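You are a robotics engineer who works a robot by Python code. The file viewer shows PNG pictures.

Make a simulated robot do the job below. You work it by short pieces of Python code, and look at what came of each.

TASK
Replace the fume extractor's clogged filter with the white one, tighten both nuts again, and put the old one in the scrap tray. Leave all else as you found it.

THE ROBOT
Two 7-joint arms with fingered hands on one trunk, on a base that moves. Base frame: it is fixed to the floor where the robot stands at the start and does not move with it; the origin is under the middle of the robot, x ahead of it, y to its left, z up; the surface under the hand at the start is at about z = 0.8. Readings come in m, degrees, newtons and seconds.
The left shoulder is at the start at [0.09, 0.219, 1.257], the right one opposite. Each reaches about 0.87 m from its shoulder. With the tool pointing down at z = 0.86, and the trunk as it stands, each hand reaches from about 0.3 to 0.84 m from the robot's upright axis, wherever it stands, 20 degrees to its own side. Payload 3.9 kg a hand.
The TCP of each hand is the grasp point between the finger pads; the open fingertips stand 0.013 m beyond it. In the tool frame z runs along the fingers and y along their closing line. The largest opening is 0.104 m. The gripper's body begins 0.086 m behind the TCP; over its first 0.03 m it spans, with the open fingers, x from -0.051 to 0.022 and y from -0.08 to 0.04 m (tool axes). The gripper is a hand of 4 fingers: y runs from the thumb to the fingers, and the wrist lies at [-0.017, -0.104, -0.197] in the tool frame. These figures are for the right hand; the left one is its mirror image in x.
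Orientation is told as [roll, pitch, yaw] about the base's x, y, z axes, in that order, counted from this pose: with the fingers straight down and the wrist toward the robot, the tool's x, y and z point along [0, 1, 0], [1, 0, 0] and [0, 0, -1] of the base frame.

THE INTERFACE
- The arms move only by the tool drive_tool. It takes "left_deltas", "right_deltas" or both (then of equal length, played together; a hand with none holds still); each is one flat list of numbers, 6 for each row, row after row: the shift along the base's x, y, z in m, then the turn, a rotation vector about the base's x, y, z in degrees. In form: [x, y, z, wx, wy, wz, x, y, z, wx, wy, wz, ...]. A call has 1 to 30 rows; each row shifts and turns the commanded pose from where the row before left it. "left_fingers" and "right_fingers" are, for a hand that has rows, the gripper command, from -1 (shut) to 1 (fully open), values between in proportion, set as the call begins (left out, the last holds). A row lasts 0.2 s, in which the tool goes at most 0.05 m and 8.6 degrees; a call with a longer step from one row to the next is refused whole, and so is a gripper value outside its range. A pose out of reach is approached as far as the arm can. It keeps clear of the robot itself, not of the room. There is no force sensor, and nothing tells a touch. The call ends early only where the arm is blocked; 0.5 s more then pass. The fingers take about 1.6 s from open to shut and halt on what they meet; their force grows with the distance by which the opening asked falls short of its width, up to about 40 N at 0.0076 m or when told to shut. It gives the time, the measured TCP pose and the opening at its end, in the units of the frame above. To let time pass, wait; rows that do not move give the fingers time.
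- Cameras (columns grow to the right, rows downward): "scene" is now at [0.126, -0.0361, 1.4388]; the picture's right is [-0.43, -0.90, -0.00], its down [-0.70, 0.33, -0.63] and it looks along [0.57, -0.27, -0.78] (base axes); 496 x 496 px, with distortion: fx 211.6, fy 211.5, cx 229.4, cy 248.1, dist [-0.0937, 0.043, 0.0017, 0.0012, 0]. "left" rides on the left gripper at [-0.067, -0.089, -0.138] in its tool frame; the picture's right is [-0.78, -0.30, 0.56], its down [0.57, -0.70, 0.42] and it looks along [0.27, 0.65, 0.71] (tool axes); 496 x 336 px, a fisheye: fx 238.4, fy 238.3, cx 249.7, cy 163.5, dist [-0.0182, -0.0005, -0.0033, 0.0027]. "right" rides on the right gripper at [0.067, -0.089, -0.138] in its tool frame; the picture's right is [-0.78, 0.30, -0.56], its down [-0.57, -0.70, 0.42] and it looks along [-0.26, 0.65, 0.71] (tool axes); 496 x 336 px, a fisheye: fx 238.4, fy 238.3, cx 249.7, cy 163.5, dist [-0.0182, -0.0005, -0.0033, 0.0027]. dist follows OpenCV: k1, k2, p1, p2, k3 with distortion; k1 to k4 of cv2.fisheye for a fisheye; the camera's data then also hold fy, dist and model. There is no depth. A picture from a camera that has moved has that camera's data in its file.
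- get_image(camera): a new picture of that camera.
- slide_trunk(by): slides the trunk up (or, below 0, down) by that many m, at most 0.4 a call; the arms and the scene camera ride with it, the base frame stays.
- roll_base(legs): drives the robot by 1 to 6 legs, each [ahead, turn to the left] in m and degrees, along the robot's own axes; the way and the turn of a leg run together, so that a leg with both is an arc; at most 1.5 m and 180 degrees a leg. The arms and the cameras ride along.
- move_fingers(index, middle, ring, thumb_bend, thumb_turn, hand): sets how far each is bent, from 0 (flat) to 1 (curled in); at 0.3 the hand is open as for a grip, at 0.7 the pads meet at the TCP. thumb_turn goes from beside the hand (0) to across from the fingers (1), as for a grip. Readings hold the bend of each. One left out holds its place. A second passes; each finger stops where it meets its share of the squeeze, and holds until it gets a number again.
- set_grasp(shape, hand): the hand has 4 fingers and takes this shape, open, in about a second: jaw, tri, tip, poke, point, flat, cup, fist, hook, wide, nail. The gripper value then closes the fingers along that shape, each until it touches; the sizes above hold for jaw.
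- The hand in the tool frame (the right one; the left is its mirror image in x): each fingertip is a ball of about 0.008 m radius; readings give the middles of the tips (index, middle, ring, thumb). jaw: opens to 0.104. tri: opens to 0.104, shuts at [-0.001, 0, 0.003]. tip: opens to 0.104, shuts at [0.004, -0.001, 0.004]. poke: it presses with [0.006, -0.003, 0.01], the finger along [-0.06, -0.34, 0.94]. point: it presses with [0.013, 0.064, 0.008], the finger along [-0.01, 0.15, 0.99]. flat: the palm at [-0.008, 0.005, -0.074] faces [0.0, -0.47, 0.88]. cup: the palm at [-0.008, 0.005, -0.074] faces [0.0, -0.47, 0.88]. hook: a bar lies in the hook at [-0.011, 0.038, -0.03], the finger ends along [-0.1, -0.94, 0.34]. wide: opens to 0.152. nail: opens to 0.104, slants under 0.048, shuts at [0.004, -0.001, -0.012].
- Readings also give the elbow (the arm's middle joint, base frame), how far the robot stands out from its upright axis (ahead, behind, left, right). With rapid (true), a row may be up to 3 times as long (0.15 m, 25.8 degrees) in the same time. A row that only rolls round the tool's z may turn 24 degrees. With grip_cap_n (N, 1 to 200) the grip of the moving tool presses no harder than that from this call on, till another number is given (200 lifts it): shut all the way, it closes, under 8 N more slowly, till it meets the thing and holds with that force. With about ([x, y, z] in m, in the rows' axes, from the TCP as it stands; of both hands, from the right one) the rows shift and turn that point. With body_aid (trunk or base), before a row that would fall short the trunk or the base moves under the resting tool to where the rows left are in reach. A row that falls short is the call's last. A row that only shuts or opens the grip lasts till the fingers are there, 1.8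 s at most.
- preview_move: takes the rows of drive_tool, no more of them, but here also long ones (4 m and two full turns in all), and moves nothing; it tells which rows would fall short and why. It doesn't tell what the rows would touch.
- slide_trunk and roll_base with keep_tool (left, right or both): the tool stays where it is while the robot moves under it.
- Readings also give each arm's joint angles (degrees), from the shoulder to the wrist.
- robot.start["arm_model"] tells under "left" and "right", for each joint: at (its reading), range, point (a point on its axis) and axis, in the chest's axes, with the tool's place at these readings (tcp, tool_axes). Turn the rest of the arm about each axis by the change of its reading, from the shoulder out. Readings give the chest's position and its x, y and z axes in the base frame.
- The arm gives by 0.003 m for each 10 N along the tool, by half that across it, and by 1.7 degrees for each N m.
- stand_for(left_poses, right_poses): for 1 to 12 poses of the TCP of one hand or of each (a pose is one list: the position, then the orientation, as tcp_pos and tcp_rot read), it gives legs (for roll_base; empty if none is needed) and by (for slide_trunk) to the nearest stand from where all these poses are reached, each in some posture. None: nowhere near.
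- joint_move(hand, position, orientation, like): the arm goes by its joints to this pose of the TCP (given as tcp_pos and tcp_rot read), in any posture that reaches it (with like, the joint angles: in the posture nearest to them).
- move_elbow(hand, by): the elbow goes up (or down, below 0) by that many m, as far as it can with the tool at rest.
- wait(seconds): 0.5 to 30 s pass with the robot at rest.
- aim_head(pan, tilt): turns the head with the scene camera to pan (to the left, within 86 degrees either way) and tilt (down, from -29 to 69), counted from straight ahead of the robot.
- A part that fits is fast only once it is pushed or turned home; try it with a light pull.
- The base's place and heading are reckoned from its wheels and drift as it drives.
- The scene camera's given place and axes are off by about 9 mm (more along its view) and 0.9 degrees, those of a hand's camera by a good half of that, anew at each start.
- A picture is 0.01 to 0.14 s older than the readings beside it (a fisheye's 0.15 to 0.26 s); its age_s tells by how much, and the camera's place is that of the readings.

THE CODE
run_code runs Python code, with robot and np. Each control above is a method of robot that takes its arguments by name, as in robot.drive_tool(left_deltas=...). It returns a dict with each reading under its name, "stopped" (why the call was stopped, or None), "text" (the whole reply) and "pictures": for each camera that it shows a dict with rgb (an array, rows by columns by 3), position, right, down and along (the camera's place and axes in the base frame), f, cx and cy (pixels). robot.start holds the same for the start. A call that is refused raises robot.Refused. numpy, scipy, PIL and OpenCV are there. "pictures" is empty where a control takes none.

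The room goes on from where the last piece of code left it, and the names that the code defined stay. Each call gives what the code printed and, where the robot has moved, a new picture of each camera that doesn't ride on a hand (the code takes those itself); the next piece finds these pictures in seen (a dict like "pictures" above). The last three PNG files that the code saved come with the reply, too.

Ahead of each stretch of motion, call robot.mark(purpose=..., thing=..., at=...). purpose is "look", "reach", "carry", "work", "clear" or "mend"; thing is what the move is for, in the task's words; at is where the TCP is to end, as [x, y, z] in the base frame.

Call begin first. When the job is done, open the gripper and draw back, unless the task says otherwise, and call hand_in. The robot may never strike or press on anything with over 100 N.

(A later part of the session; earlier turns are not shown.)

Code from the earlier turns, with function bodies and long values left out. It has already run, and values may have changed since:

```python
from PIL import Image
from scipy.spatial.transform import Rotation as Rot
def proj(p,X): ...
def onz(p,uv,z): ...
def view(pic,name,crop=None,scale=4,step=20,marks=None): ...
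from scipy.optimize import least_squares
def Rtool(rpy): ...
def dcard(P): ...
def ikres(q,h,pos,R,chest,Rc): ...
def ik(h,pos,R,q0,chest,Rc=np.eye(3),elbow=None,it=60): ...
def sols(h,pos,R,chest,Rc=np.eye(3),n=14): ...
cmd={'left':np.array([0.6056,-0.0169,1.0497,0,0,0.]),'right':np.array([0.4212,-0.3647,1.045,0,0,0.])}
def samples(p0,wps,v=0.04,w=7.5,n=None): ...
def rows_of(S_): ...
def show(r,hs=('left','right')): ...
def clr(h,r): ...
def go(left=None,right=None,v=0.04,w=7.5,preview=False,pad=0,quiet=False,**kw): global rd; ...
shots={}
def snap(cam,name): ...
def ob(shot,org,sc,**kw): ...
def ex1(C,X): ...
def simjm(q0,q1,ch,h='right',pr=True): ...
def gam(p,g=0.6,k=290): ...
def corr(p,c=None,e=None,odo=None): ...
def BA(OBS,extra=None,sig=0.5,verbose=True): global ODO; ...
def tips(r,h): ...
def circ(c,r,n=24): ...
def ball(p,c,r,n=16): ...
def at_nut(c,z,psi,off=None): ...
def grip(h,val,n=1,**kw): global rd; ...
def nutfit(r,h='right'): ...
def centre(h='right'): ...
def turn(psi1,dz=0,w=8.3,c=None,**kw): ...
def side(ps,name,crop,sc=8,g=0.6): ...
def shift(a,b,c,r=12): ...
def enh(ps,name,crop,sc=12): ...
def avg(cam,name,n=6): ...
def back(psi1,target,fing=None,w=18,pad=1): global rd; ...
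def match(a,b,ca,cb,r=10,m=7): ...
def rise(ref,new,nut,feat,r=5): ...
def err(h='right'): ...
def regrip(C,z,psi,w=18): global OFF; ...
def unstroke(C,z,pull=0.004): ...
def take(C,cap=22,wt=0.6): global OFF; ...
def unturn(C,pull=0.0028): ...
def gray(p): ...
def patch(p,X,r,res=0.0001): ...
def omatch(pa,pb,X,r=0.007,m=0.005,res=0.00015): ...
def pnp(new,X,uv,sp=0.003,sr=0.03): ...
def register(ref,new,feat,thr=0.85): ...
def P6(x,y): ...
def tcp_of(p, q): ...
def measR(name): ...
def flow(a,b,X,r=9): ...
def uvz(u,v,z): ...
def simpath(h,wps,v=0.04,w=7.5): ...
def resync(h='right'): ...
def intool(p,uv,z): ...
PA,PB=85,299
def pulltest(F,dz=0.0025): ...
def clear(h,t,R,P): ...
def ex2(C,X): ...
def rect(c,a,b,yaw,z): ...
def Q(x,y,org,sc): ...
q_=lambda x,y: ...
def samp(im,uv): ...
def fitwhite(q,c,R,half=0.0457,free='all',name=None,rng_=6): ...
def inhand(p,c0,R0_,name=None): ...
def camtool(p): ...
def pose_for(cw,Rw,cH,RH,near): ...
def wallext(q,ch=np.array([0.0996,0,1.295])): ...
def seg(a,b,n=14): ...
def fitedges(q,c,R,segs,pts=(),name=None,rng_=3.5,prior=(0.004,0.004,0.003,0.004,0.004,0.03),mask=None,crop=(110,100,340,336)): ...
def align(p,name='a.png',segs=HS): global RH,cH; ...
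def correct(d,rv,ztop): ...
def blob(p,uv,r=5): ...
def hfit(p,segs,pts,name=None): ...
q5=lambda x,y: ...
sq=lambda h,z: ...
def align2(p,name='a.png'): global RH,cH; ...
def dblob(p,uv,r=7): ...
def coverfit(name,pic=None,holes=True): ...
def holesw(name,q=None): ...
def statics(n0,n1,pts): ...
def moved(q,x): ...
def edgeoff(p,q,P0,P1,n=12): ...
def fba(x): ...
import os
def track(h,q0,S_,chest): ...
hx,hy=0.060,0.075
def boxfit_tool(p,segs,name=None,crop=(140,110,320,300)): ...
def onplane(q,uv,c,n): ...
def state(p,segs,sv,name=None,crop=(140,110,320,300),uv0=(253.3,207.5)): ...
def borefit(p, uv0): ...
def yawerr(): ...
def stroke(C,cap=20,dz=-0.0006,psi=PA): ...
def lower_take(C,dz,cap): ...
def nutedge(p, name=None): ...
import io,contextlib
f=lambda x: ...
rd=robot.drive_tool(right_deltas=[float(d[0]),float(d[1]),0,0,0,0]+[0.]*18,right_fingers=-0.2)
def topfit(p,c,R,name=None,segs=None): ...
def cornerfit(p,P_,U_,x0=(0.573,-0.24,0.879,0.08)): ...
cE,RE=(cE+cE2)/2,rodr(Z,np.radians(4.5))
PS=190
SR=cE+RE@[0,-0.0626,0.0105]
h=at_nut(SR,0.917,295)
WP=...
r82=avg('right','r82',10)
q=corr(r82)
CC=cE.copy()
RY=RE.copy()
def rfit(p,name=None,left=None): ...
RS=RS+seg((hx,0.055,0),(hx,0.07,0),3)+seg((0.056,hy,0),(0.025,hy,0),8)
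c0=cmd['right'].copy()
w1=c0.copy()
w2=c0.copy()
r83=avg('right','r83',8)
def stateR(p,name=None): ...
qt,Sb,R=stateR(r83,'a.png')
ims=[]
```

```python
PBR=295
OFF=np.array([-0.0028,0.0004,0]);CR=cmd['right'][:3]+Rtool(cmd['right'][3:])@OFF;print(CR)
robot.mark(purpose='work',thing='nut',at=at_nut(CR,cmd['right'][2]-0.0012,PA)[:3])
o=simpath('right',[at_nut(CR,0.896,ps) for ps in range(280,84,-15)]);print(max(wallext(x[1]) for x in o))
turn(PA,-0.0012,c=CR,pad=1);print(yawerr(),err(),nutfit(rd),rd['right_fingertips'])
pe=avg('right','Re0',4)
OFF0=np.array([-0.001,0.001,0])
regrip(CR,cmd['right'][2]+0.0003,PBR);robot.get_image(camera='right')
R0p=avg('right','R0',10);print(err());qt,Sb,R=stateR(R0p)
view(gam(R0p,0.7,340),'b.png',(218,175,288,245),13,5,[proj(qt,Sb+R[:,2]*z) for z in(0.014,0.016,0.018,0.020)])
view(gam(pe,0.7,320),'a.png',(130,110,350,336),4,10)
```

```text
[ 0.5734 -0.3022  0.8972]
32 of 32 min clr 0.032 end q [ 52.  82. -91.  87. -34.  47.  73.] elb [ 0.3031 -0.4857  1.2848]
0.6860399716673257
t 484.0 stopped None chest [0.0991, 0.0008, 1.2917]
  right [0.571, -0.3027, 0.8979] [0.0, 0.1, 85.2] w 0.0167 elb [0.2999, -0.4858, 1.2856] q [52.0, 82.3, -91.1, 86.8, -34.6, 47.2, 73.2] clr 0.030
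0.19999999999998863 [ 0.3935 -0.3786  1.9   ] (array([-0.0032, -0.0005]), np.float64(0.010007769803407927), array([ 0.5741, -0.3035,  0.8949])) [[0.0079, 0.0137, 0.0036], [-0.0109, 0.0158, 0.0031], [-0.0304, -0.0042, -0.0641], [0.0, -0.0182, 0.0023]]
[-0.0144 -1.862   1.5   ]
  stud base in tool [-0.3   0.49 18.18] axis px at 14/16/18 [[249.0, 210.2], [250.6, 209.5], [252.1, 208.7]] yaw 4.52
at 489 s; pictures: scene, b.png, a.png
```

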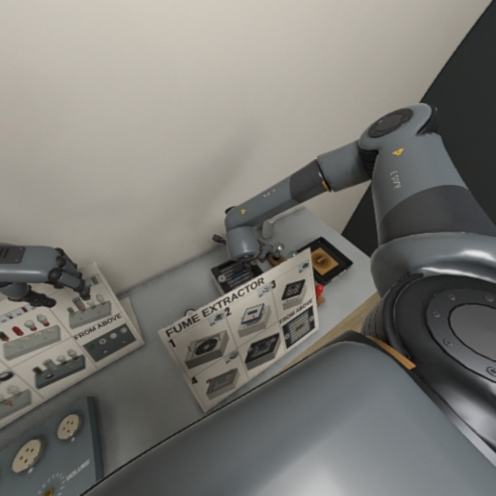

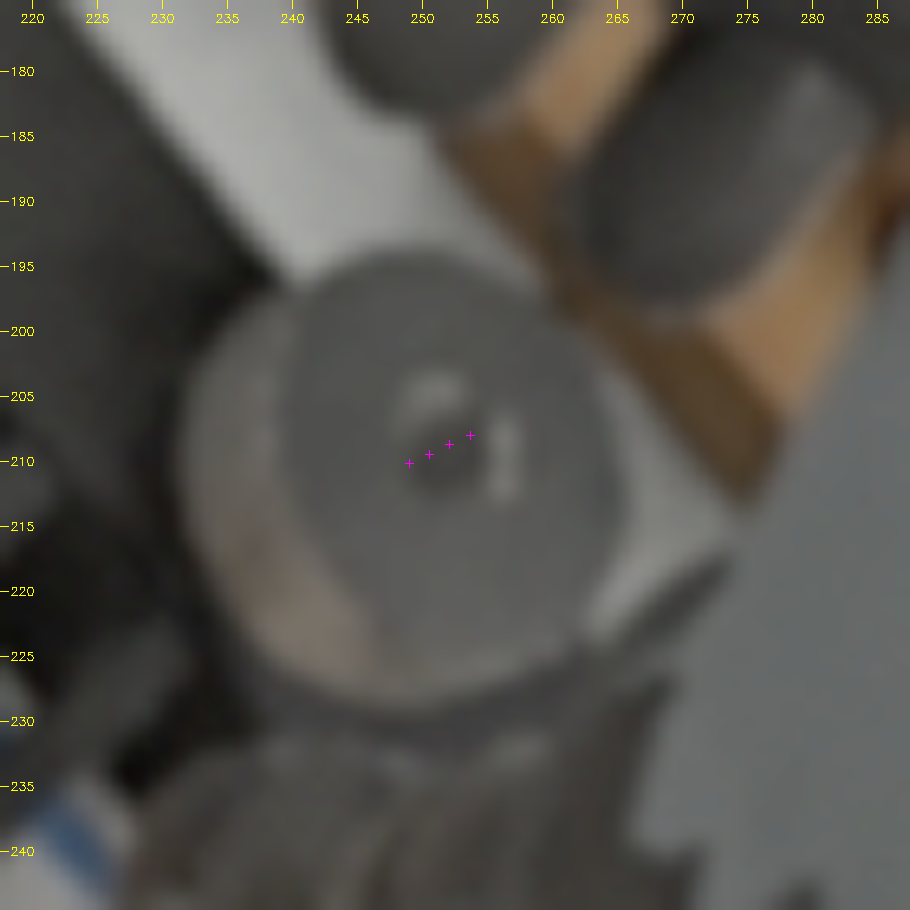

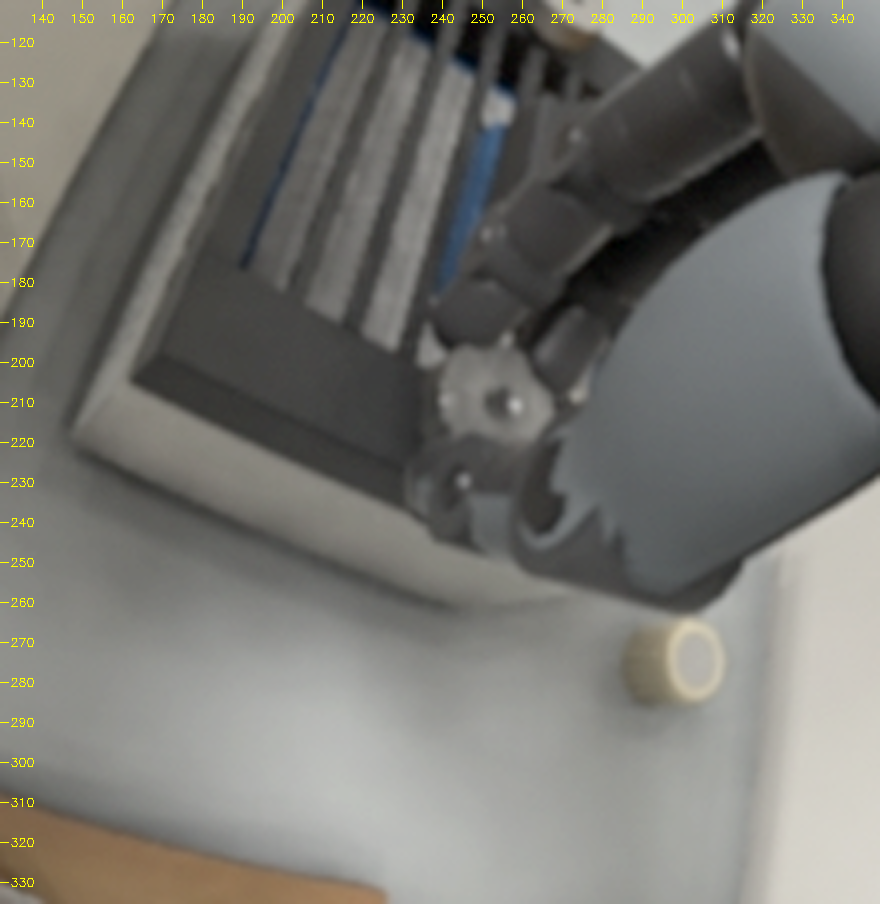

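```python
def nutR(p):
    with contextlib.redirect_stdout(io.StringIO()): qt,c,R,Rt=rfit(p)
    Sb=c+R@[0,-0.0626,0];lum=np.sqrt(gray(p));a=np.radians(np.arange(0,360,6));ring=np.c_[np.cos(a),np.sin(a),0*a]
    x=np.array([0.0,0.0175]);Cn=lambda y,dz:Sb+R@np.array([y[0],0,y[1]+dz])
    for it in range(4):
        D=[]
        for dz,lo,hi,sg in[(-0.0112,95,195,1),(-0.0003,250,290,-1),(-0.0003,335,380,-1)]:
            uv=proj(qt,Cn(x,dz)+0.0125*ring@R.T);d=uv-proj(qt,Cn(x,dz));nn=d/np.linalg.norm(d,axis=1)[:,None];ang=(np.degrees(np.arctan2(nn[:,1],nn[:,0]))-lo)%360
            ds=np.arange(-3,3.01,.1);G_=uv[:,None]+ds[None,:,None]*nn[:,None];g=sg*(samp(lum,G_-0.8*nn[:,None])-samp(lum,G_+0.8*nn[:,None]));E=uv+ds[g.argmax(1)][:,None]*nn
            D.append((dz,E,nn,(ang<hi-lo)&(g.max(1)>0.3)))
        x=least_squares(lambda y:np.concatenate([((proj(qt,Cn(y,dz)+0.0125*ring@R.T)-E)*nn).sum(1)[ok] for dz,E,nn,ok in D]),x,x_scale=1e-3,loss='soft_l1',f_scale=0.3).x
    top=Cn(x,0);yaw=Rot.from_matrix(Rt@R).as_euler('xyz',degrees=True)[2]
    print('  nut height %.2f side %.2f top in tool'%(x[1]*1e3,x[0]*1e3),np.round(top*1e3,1),'extractor yaw %.1f'%yaw);return x[1],top
def strokeR(top,cap,psi=PA,dz=-0.0006,pad=1):
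    global OFF,CR
    OFF=top*[1,1,0];CR=cmd['right'][:3]+Rtool(cmd['right'][3:])@OFF
    grip('right',-1,grip_cap_n=cap);F0=np.array(rd['right_fingertips'])[[0,1,3]];w0=rd['right_gripper_width']
    turn(psi,dz,c=CR,quiet=True,pad=pad);F1=np.array(rd['right_fingertips'])[[0,1,3]]
    print('  w',w0,rd['right_gripper_width'],'err',np.round(err(),1),'lag %.1f'%yawerr(),'tips',np.round((F1-F0)*1e3,1).tolist(),'fit',np.round(nutfit(rd)[0]*1e3,1),rd['stopped'])
def backR(top):
    # next grip height: TCP half a millimetre under the nut's top
    regrip(CR,cmd['right'][2]-float(np.clip(top[2]+0.0008,-0.001,0.002)),PBR);rd_=robot.drive_tool(right_deltas=[0.]*6) if False else None
    robot.get_image(camera='right');p=avg('right','R%d'%len(HR),8);HR.append(p);return nutR(p)
HR=[R0p];hN,top=nutR(R0p)
for k in range(3):
    strokeR(top,14)
    if rd['right_gripper_width']<0.012 or rd['stopped']: break
    hN,top=backR(top)
    if np.abs(top[:2]-[-0.001,0.001]).max()>0.004: break
view(gam(HR[-1],0.7,340),'b.png',(218,175,288,245),13,5)
```

```text
nut height 18.72 side -0.71 top in tool [-1.1  0.2 -0.5] extractor yaw 4.5
  w 0.0161 0.0146 err [ 0.2 -0.7  2.2] lag 0.1 tips [[0.0, 0.0, 0.0], [0.6, 1.4, 0.3], [0.9, 1.0, 0.6]] fit [ 0.1 -0.1] None
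  nut height 18.15 side -0.69 top in tool [-0.5  1.3 -0.2] extractor yaw 4.3
  w 0.0165 0.0184 err [ 0.2 -0.6  1.1] lag 0.0 tips [[-0.9, 1.4, 0.1], [-0.2, 1.0, -0.8], [-0.8, 0.4, -0.9]] fit [-1.  -0.4] None
  nut height 17.44 side -0.72 top in tool [-0.9  0.5 -0.1] extractor yaw 4.6
  w 0.0177 0.0167 err [0.7 0.8 1.6] lag 0.1 tips [[0.0, 0.0, 0.0], [0.0, -0.7, 2.3], [0.1, -0.4, 0.1]] fit [ 0. -0.] None
  nut height 16.63 side -1.03 top in tool [-0.7  1.4  0.3] extractor yaw 6.5
at 528 s; pictures: scene, b.png
```

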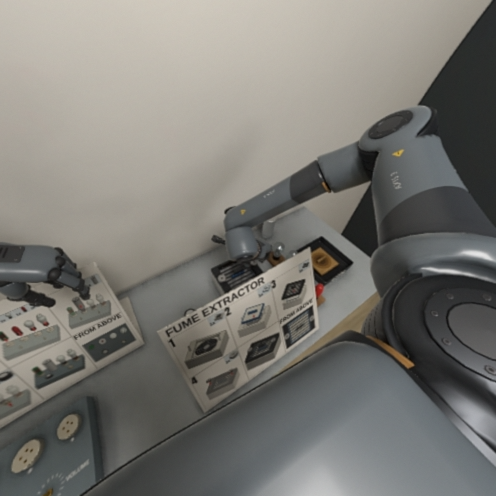

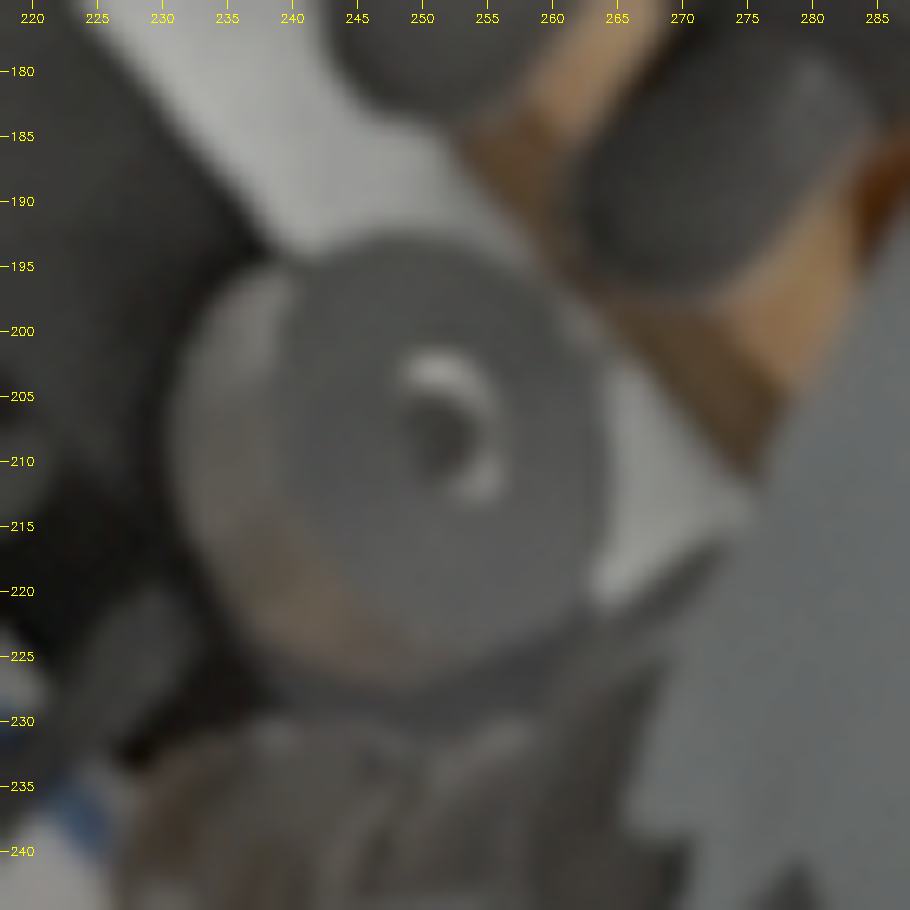

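```python
def regrip(C,z,psi,w=18):
    global OFF
    c_=cmd['right'].copy();dz=z-c_[2]
    robot.drive_tool(right_deltas=[0,0,float(dz),0,0,0]+[0.]*12,right_fingers=-0.24);cmd['right'][2]=z
    OFF=OFF0.copy();back(psi,at_nut(C,z,psi),w=w,pad=2)
for k in range(2):
    strokeR(top,7)
    if rd['right_gripper_width']<0.012 or rd['stopped']: break
    hN,top=backR(top)
    if np.abs(top[:2]-[-0.001,0.001]).max()>0.004: break
view(gam(HR[-1],0.7,340),'b.png',(218,175,288,245),13,5)
```

```text
w 0.0176 0.0164 err [ 0.8 -0.3  2.5] lag 0.0 tips [[0.0, 0.0, 0.0], [0.0, 0.0, 0.0], [-0.1, 0.6, 1.9]] fit [-0.4 -0.4] None
  nut height 16.10 side -0.74 top in tool [-2.3  1.9 -0.5] extractor yaw 4.7
  w 0.0184 0.0175 err [0.4 1.  2.8] lag 0.0 tips [[0.0, 0.0, 0.0], [0.0, 0.0, 0.0], [1.0, 2.0, 0.2]] fit [-3.2  1.4] None
  nut height 15.75 side -0.64 top in tool [-1.   0.4  0. ] extractor yaw 4.5
at 553 s; pictures: scene, b.png
```

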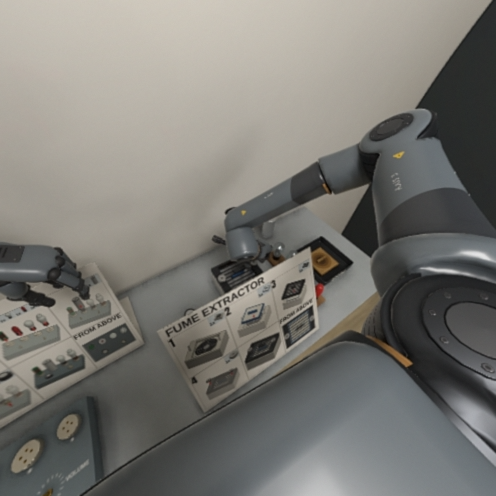

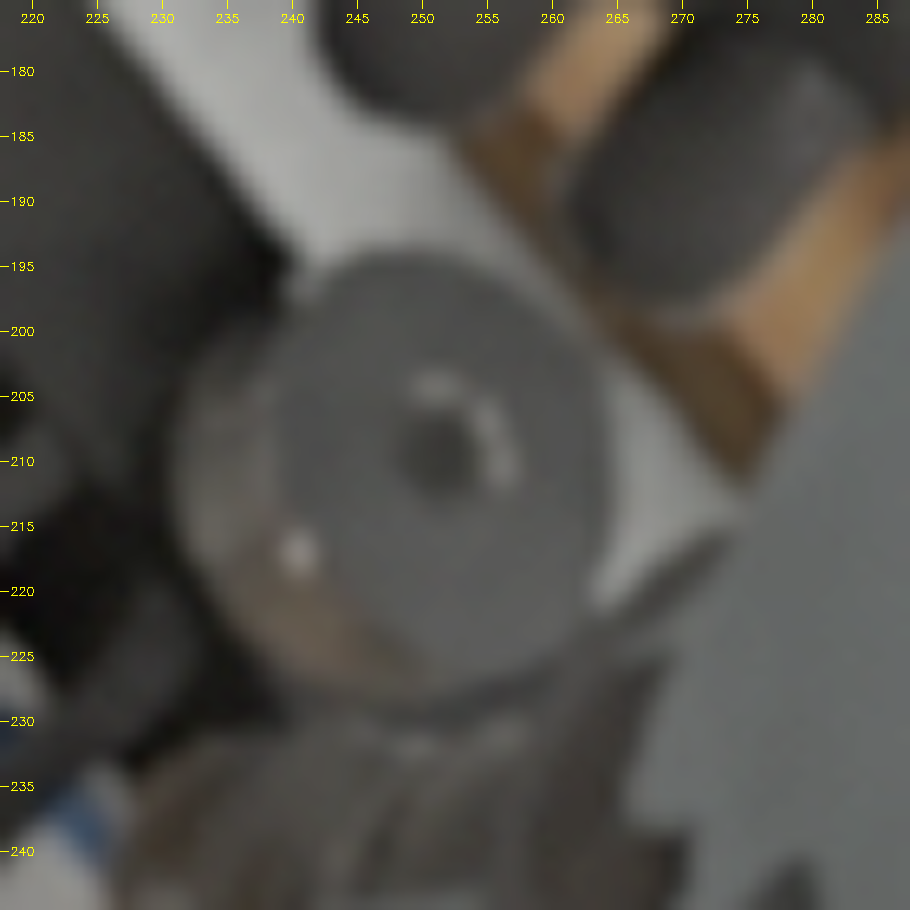

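```python
strokeR(top,7)
pe=avg('right','Re7',6)
if rd['right_gripper_width']>0.012 and not rd['stopped']: hN,top=backR(top)
view(gam(HR[-1],0.7,340),'b.png',(218,175,288,245),13,5)
view(gam(pe,0.7,320),'a.png',(130,110,350,336),4,10)
```

```text
w 0.0171 0.0169 err [0.5 0.3 4.1] lag 0.1 tips [[0.0, 0.0, 0.0], [0.0, 0.0, 0.0], [0.0, 0.0, 0.0]] fit [-0.8 -0.4] None
  nut height 15.03 side -0.35 top in tool [-2.4  1.4 -0.5] extractor yaw 4.9
at 566 s; pictures: scene, b.png, a.png
```

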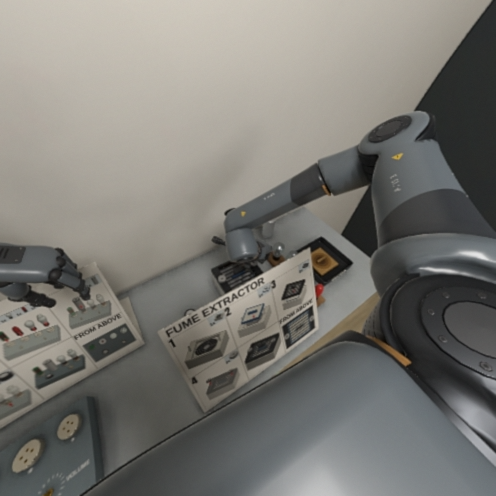

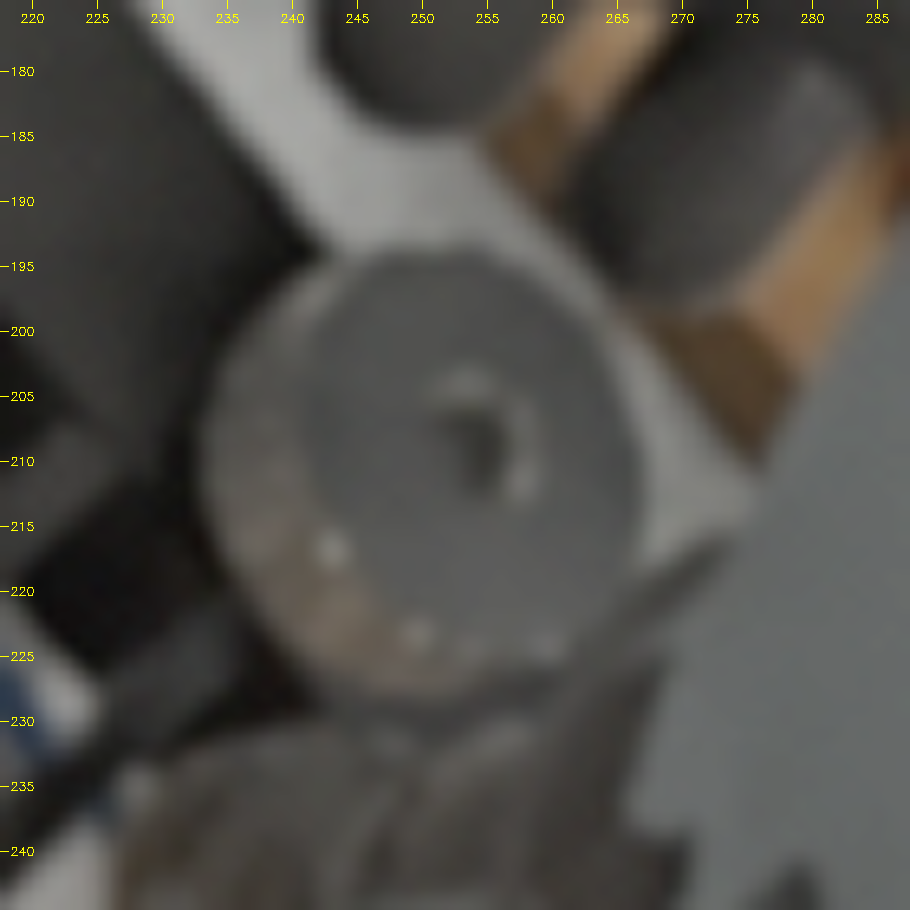

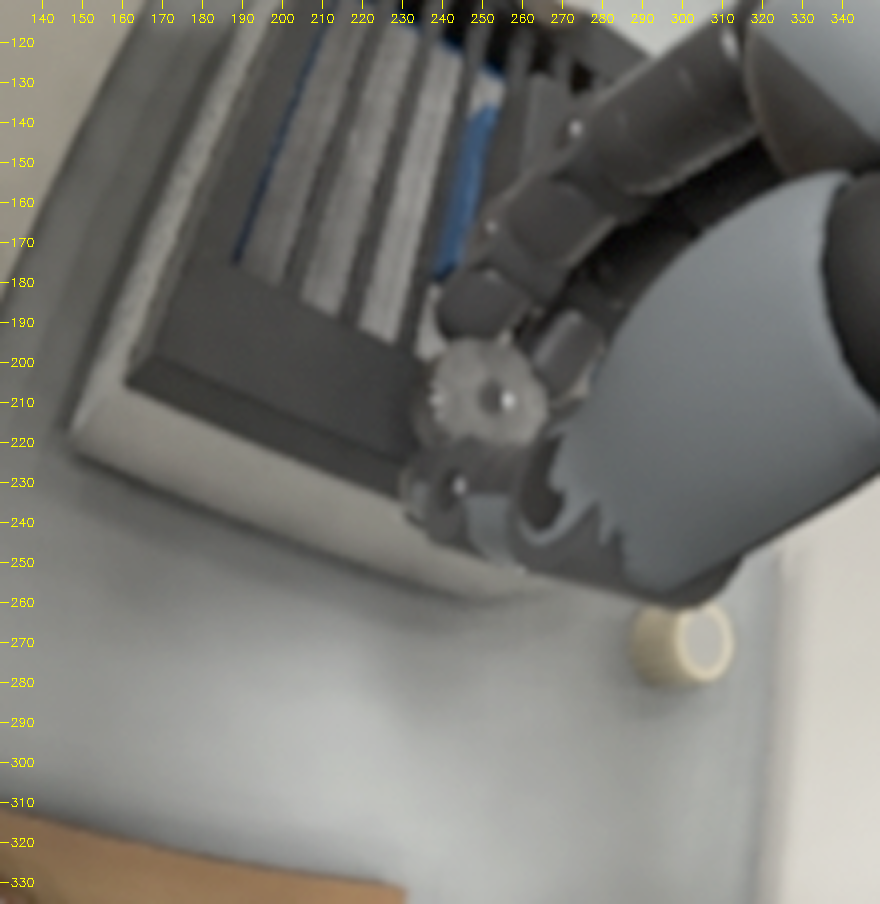

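```python
CR=cmd['right'][:3]+Rtool(cmd['right'][3:])@(top*[1,1,0]);OFF=np.array([0.0003,0.0010,0])
go(right=[at_nut(CR,cmd['right'][2]-0.0003,PBR)],v=0.003,quiet=True)
grip('right',-1,2,grip_cap_n=7);F0=np.array(rd['right_fingertips'])[[0,1,3]];pa=avg('right','Ra',6)
turn(195,-0.0003,c=CR,pad=2);F1=np.array(rd['right_fingertips'])[[0,1,3]];pb=avg('right','Rb',6)
print('lag',yawerr(),err(),np.round(F1*1e3,1).tolist(),np.round((F1-F0)*1e3,1).tolist(),nutfit(rd)[0])
ims=[]
for p_ in [pa,pb]:
    view(gam(p_,0.7,340),'t.png',(225,180,285,250),10,5);ims.append(np.array(Image.open('t.png')))
Image.fromarray(np.hstack(ims)).save('a.png');os.remove('t.png')
view(gam(pb,0.7,320),'b.png',(100,60,400,336),3,20,proj(corr(pb),[cE+RE@np.array(x) for x in[(hx,hy,0),(hx,-hy,0),(-hx,-hy,0),(-hx,hy,0),(0,-0.0626,0.014)]]))
```

```text
t 571.4 stopped None chest [0.1, -0.0009, 1.2903]
  right [0.5724, -0.303, 0.8927] [-0.1, -0.3, -164.9] w 0.0157 elb [0.4169, -0.4006, 1.2694] q [70.8, 56.9, -100.0, 68.2, -74.1, 93.3, 5.9] clr 0.097
lag 0.10000000000002274 [-0.3117 -0.6047  4.3396] [[7.9, 14.4, 5.1], [-11.4, 14.9, 4.0], [-0.9, -18.4, 3.9]] [[0.2, -2.3, 1.1], [0.0, 0.0, 0.0], [-1.3, 0.1, 0.8]] [-0.0021 -0.0005]
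at 571 s; pictures: scene, a.png, b.png
```

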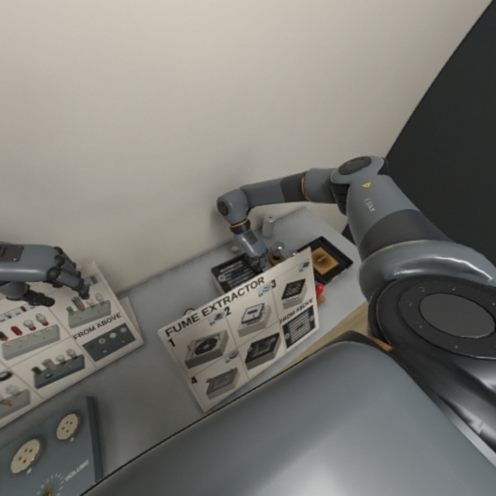

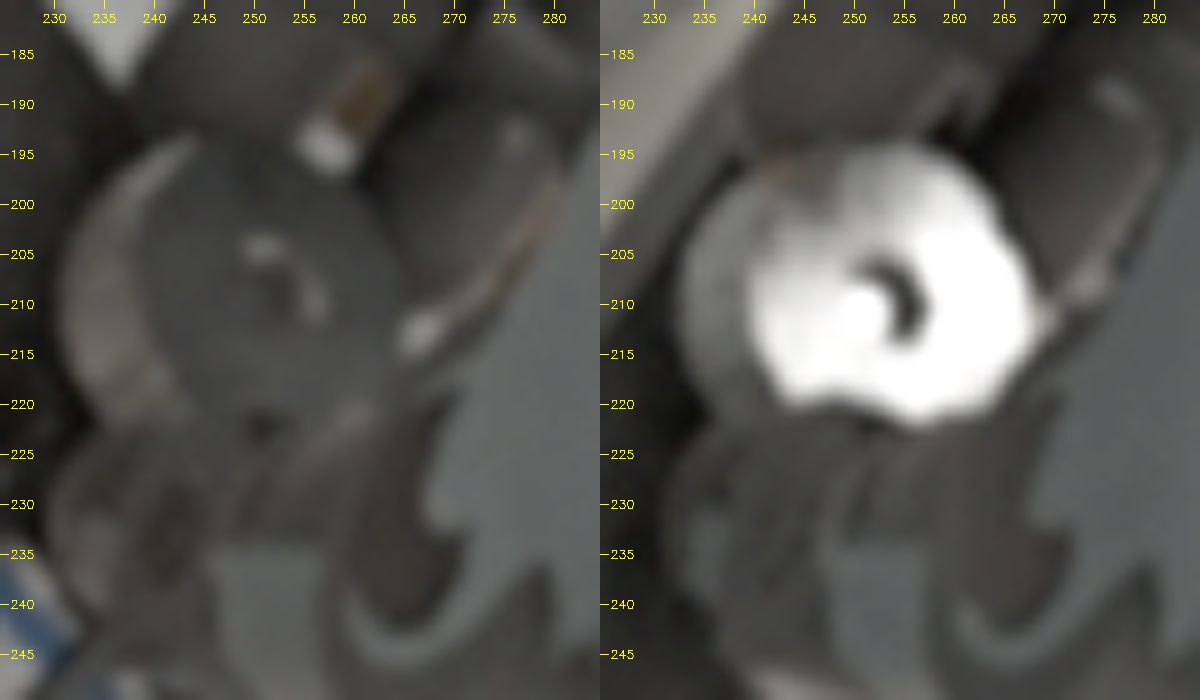

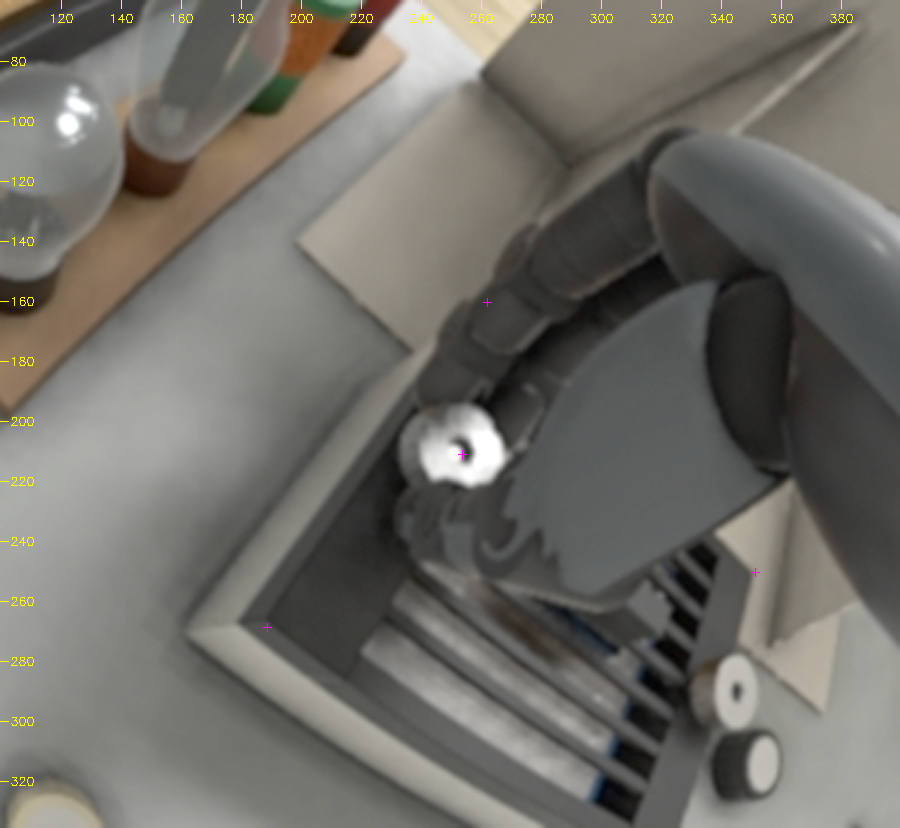

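```python
Nt=onz(camtool(pb),np.array([253.4,209.6]),-0.0005);print(Nt)
CR=cmd['right'][:3]+Rtool(cmd['right'][3:])@(Nt*[1,1,0]);OFF=np.array([0.0008,0.0010,0])
grip('right',-0.42,1)
go(right=[at_nut(CR,cmd['right'][2],195)],v=0.003,quiet=True)
grip('right',-1,3,grip_cap_n=200);F0=np.array(rd['right_fingertips'])[[0,1,3]];pa=avg('right','Rc',6);print('before',yawerr(),np.round(F0*1e3,1).tolist())
turn(182,0,w=5,c=CR,pad=2);F1=np.array(rd['right_fingertips'])[[0,1,3]];pb=avg('right','Rd',6)
print('lag',yawerr(),err(),np.round(F1*1e3,1).tolist(),np.round((F1-F0)*1e3,1).tolist(),nutfit(rd)[0])
def pair(a,b):
    ims=[]
    for p_ in [a,b]:
        view(gam(p_,0.7,340),'t.png',(225,180,285,250),10,5);ims.append(np.array(Image.open('t.png')))
    Image.fromarray(np.hstack(ims)).save('a.png');os.remove('t.png')
    view(gam(b,0.7,320),'b.png',(100,60,400,336),3,20,proj(corr(b),[cE+RE@np.array(x) for x in[(hx,hy,0),(hx,-hy,0),(-hx,-hy,0),(-hx,hy,0),(0,-0.0626,0.014),(0,0.0626,0.014)]]))
pair(pa,pb)
```

```text
[-0.0013  0.     -0.0005]
before -0.19999999999998863 [[8.0, 19.5, 3.8], [-11.6, 13.0, 2.3], [-1.3, -15.2, 2.2]]
t 576.6 stopped None chest [0.1001, 0.0006, 1.2888]
  right [0.575, -0.3013, 0.8932] [-0.4, -0.3, -177.9] w 0.0135 elb [0.4093, -0.4019, 1.2629] q [68.4, 57.6, -97.8, 65.6, -68.3, 92.6, 13.6] clr 0.089
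lag 0.10000000000002274 [ 1.6743 -1.0257  4.8396] [[8.5, 17.2, 3.8], [-11.6, 13.0, 2.3], [-4.4, -14.0, 2.1]] [[0.5, -2.3, 0.0], [0.0, 0.0, 0.0], [-3.1, 1.2, -0.1]] [0.0012 0.002 ]
at 577 s; pictures: scene, a.png, b.png
```

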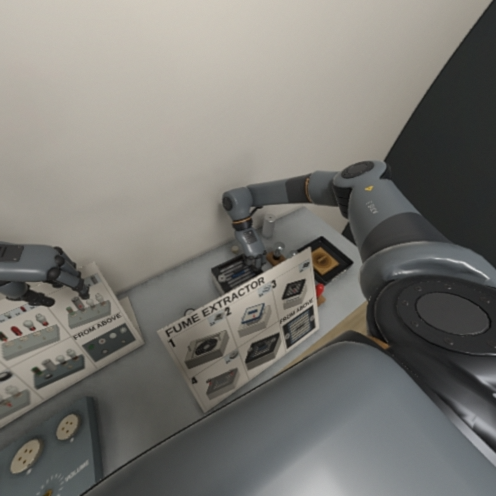

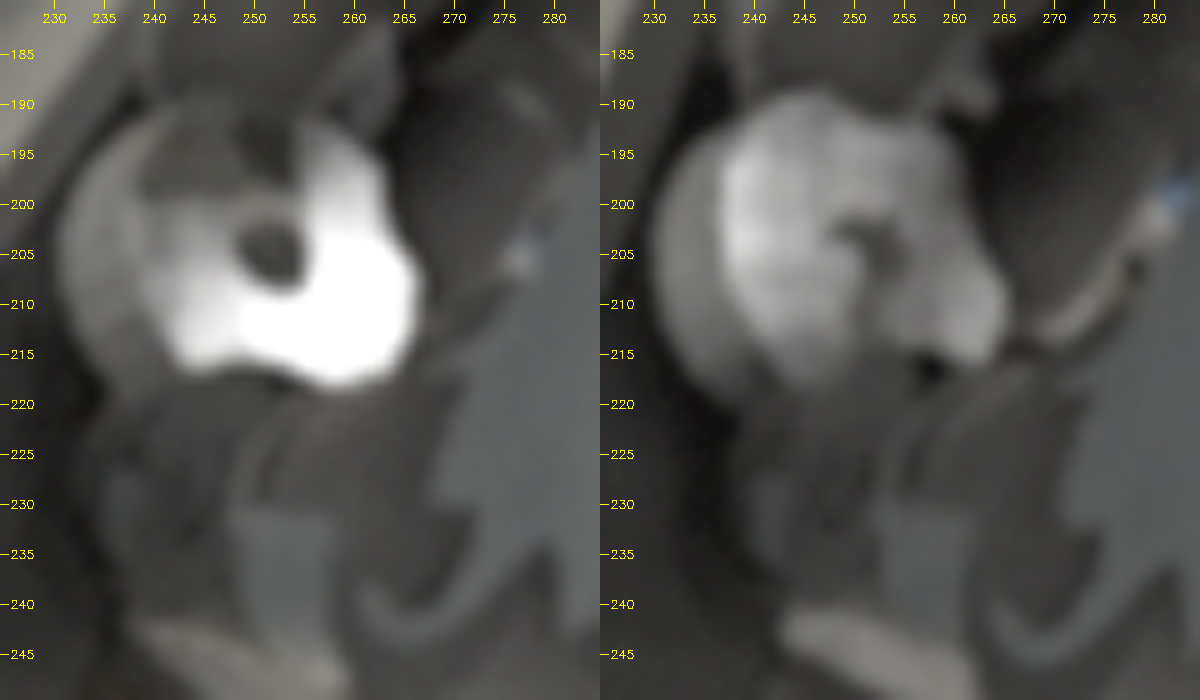

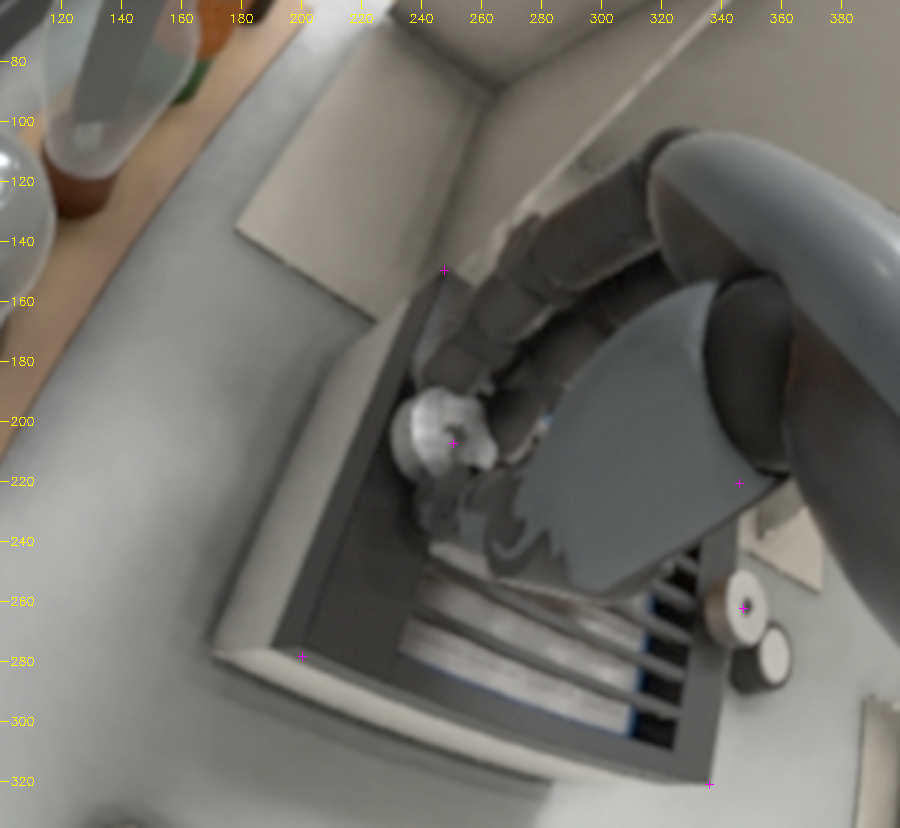

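```python
F0=F1
turn(173,0,w=4,c=CR,pad=2);F1=np.array(rd['right_fingertips'])[[0,1,3]];pc=avg('right','Rf',8)
print('lag',yawerr(),err(),np.round(F1*1e3,1).tolist(),np.round((F1-F0)*1e3,1).tolist(),nutfit(rd)[0])
pair(pb,pc)
```

```text
t 578.3 stopped None chest [0.0998, 0.0009, 1.2888]
  right [0.5746, -0.2985, 0.8924] [-0.1, -0.4, 173.6] w 0.0133 elb [0.4091, -0.4066, 1.2584] q [67.0, 58.1, -96.7, 63.9, -64.7, 92.0, 18.7] clr 0.086
lag 0.5999999999999943 [1.1557 1.9366 4.0396] [[8.5, 17.2, 3.8], [-11.3, 12.0, 3.6], [-2.2, -14.4, 1.4]] [[0.0, 0.0, 0.0], [0.3, -1.0, 1.3], [2.2, -0.4, -0.7]] [0.002  0.0018]
at 578 s; pictures: scene, a.png, b.png
```

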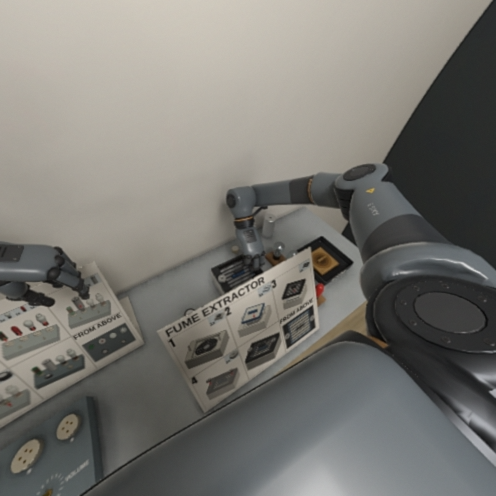

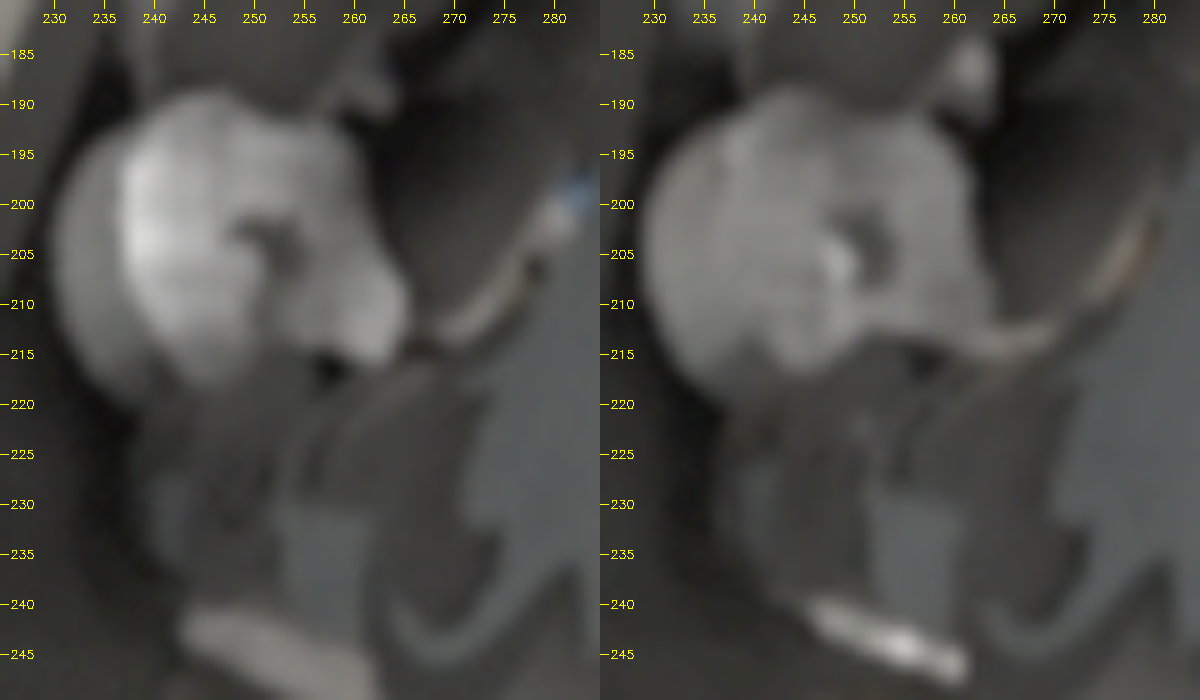

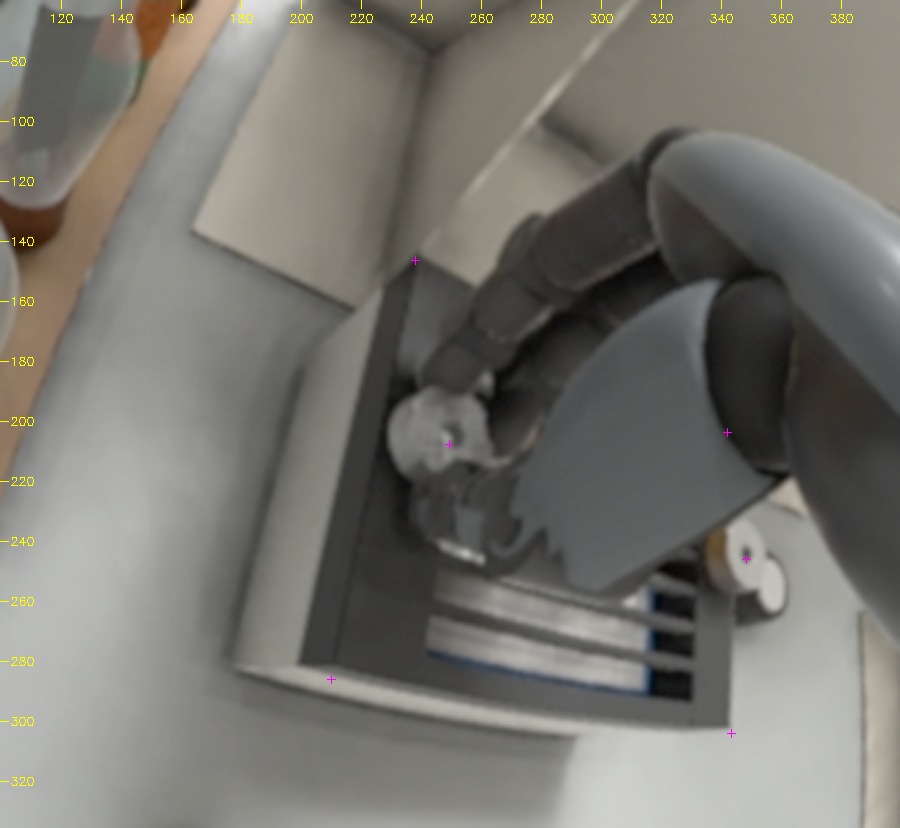

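```python
RB=seg((0.056,-hy,-0.019),(-0.056,-hy,-0.019),20)+seg((hx,-0.072,0),(hx,0.07,0),20)+seg((hx,hy,0),(0.03,hy,0),6)+seg((-hx,-hy,-0.003),(-hx,-hy,-0.016),4)+seg((-hx,-0.072,0),(-hx,-0.06,0),4)+seg((-hx,-hy,-0.025),(-hx,-hy,-0.06),6)
def exfit(p,c,R,name=None):
    q=corr(p)
    with contextlib.redirect_stdout(io.StringIO()):
        for k in range(3): c,R=fitedges(q,c,R,RB,(),name,prior=(0.004,0.004,0.001,0.003,0.003,0.03),crop=(150,120,380,336))
    print('  extractor',np.round(c,4),np.round(Rot.from_matrix(R).as_euler('xyz',degrees=True),2));return c,R
for p_ in(shots['Rb'],pa,pb,pc): c_,R_=exfit(p_,cE,RE,'c.png')
grip('right',-0.4,2)
p=avg('right','Rg',6);b=dblob(p,(251,206),4);Nt=onz(camtool(p),b,-0.0005);print(b,Nt,yawerr(),err());exfit(p,c_,R_)
view(gam(p,0.7,340),'a.png',(218,175,288,245),13,5,[b])
```

```text
extractor [ 0.5692 -0.2399  0.8786] [ 0.13 -0.04  3.8 ]
  extractor [ 0.5724 -0.2393  0.8805] [-0.24  0.07  4.25]
  extractor [ 0.5725 -0.2404  0.8821] [-0.5   0.44  3.83]
  extractor [ 0.5689 -0.2393  0.8798] [-0.08  0.95  4.23]
[252.2407 206.6146] [ 0.0004  0.0017 -0.0005] 0.19999999999998863 [ 0.4557 -0.2634  4.1396]
  extractor [ 0.571  -0.2399  0.8809] [-0.04  0.99  4.43]
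at 580 s; pictures: scene, c.png, a.png
```

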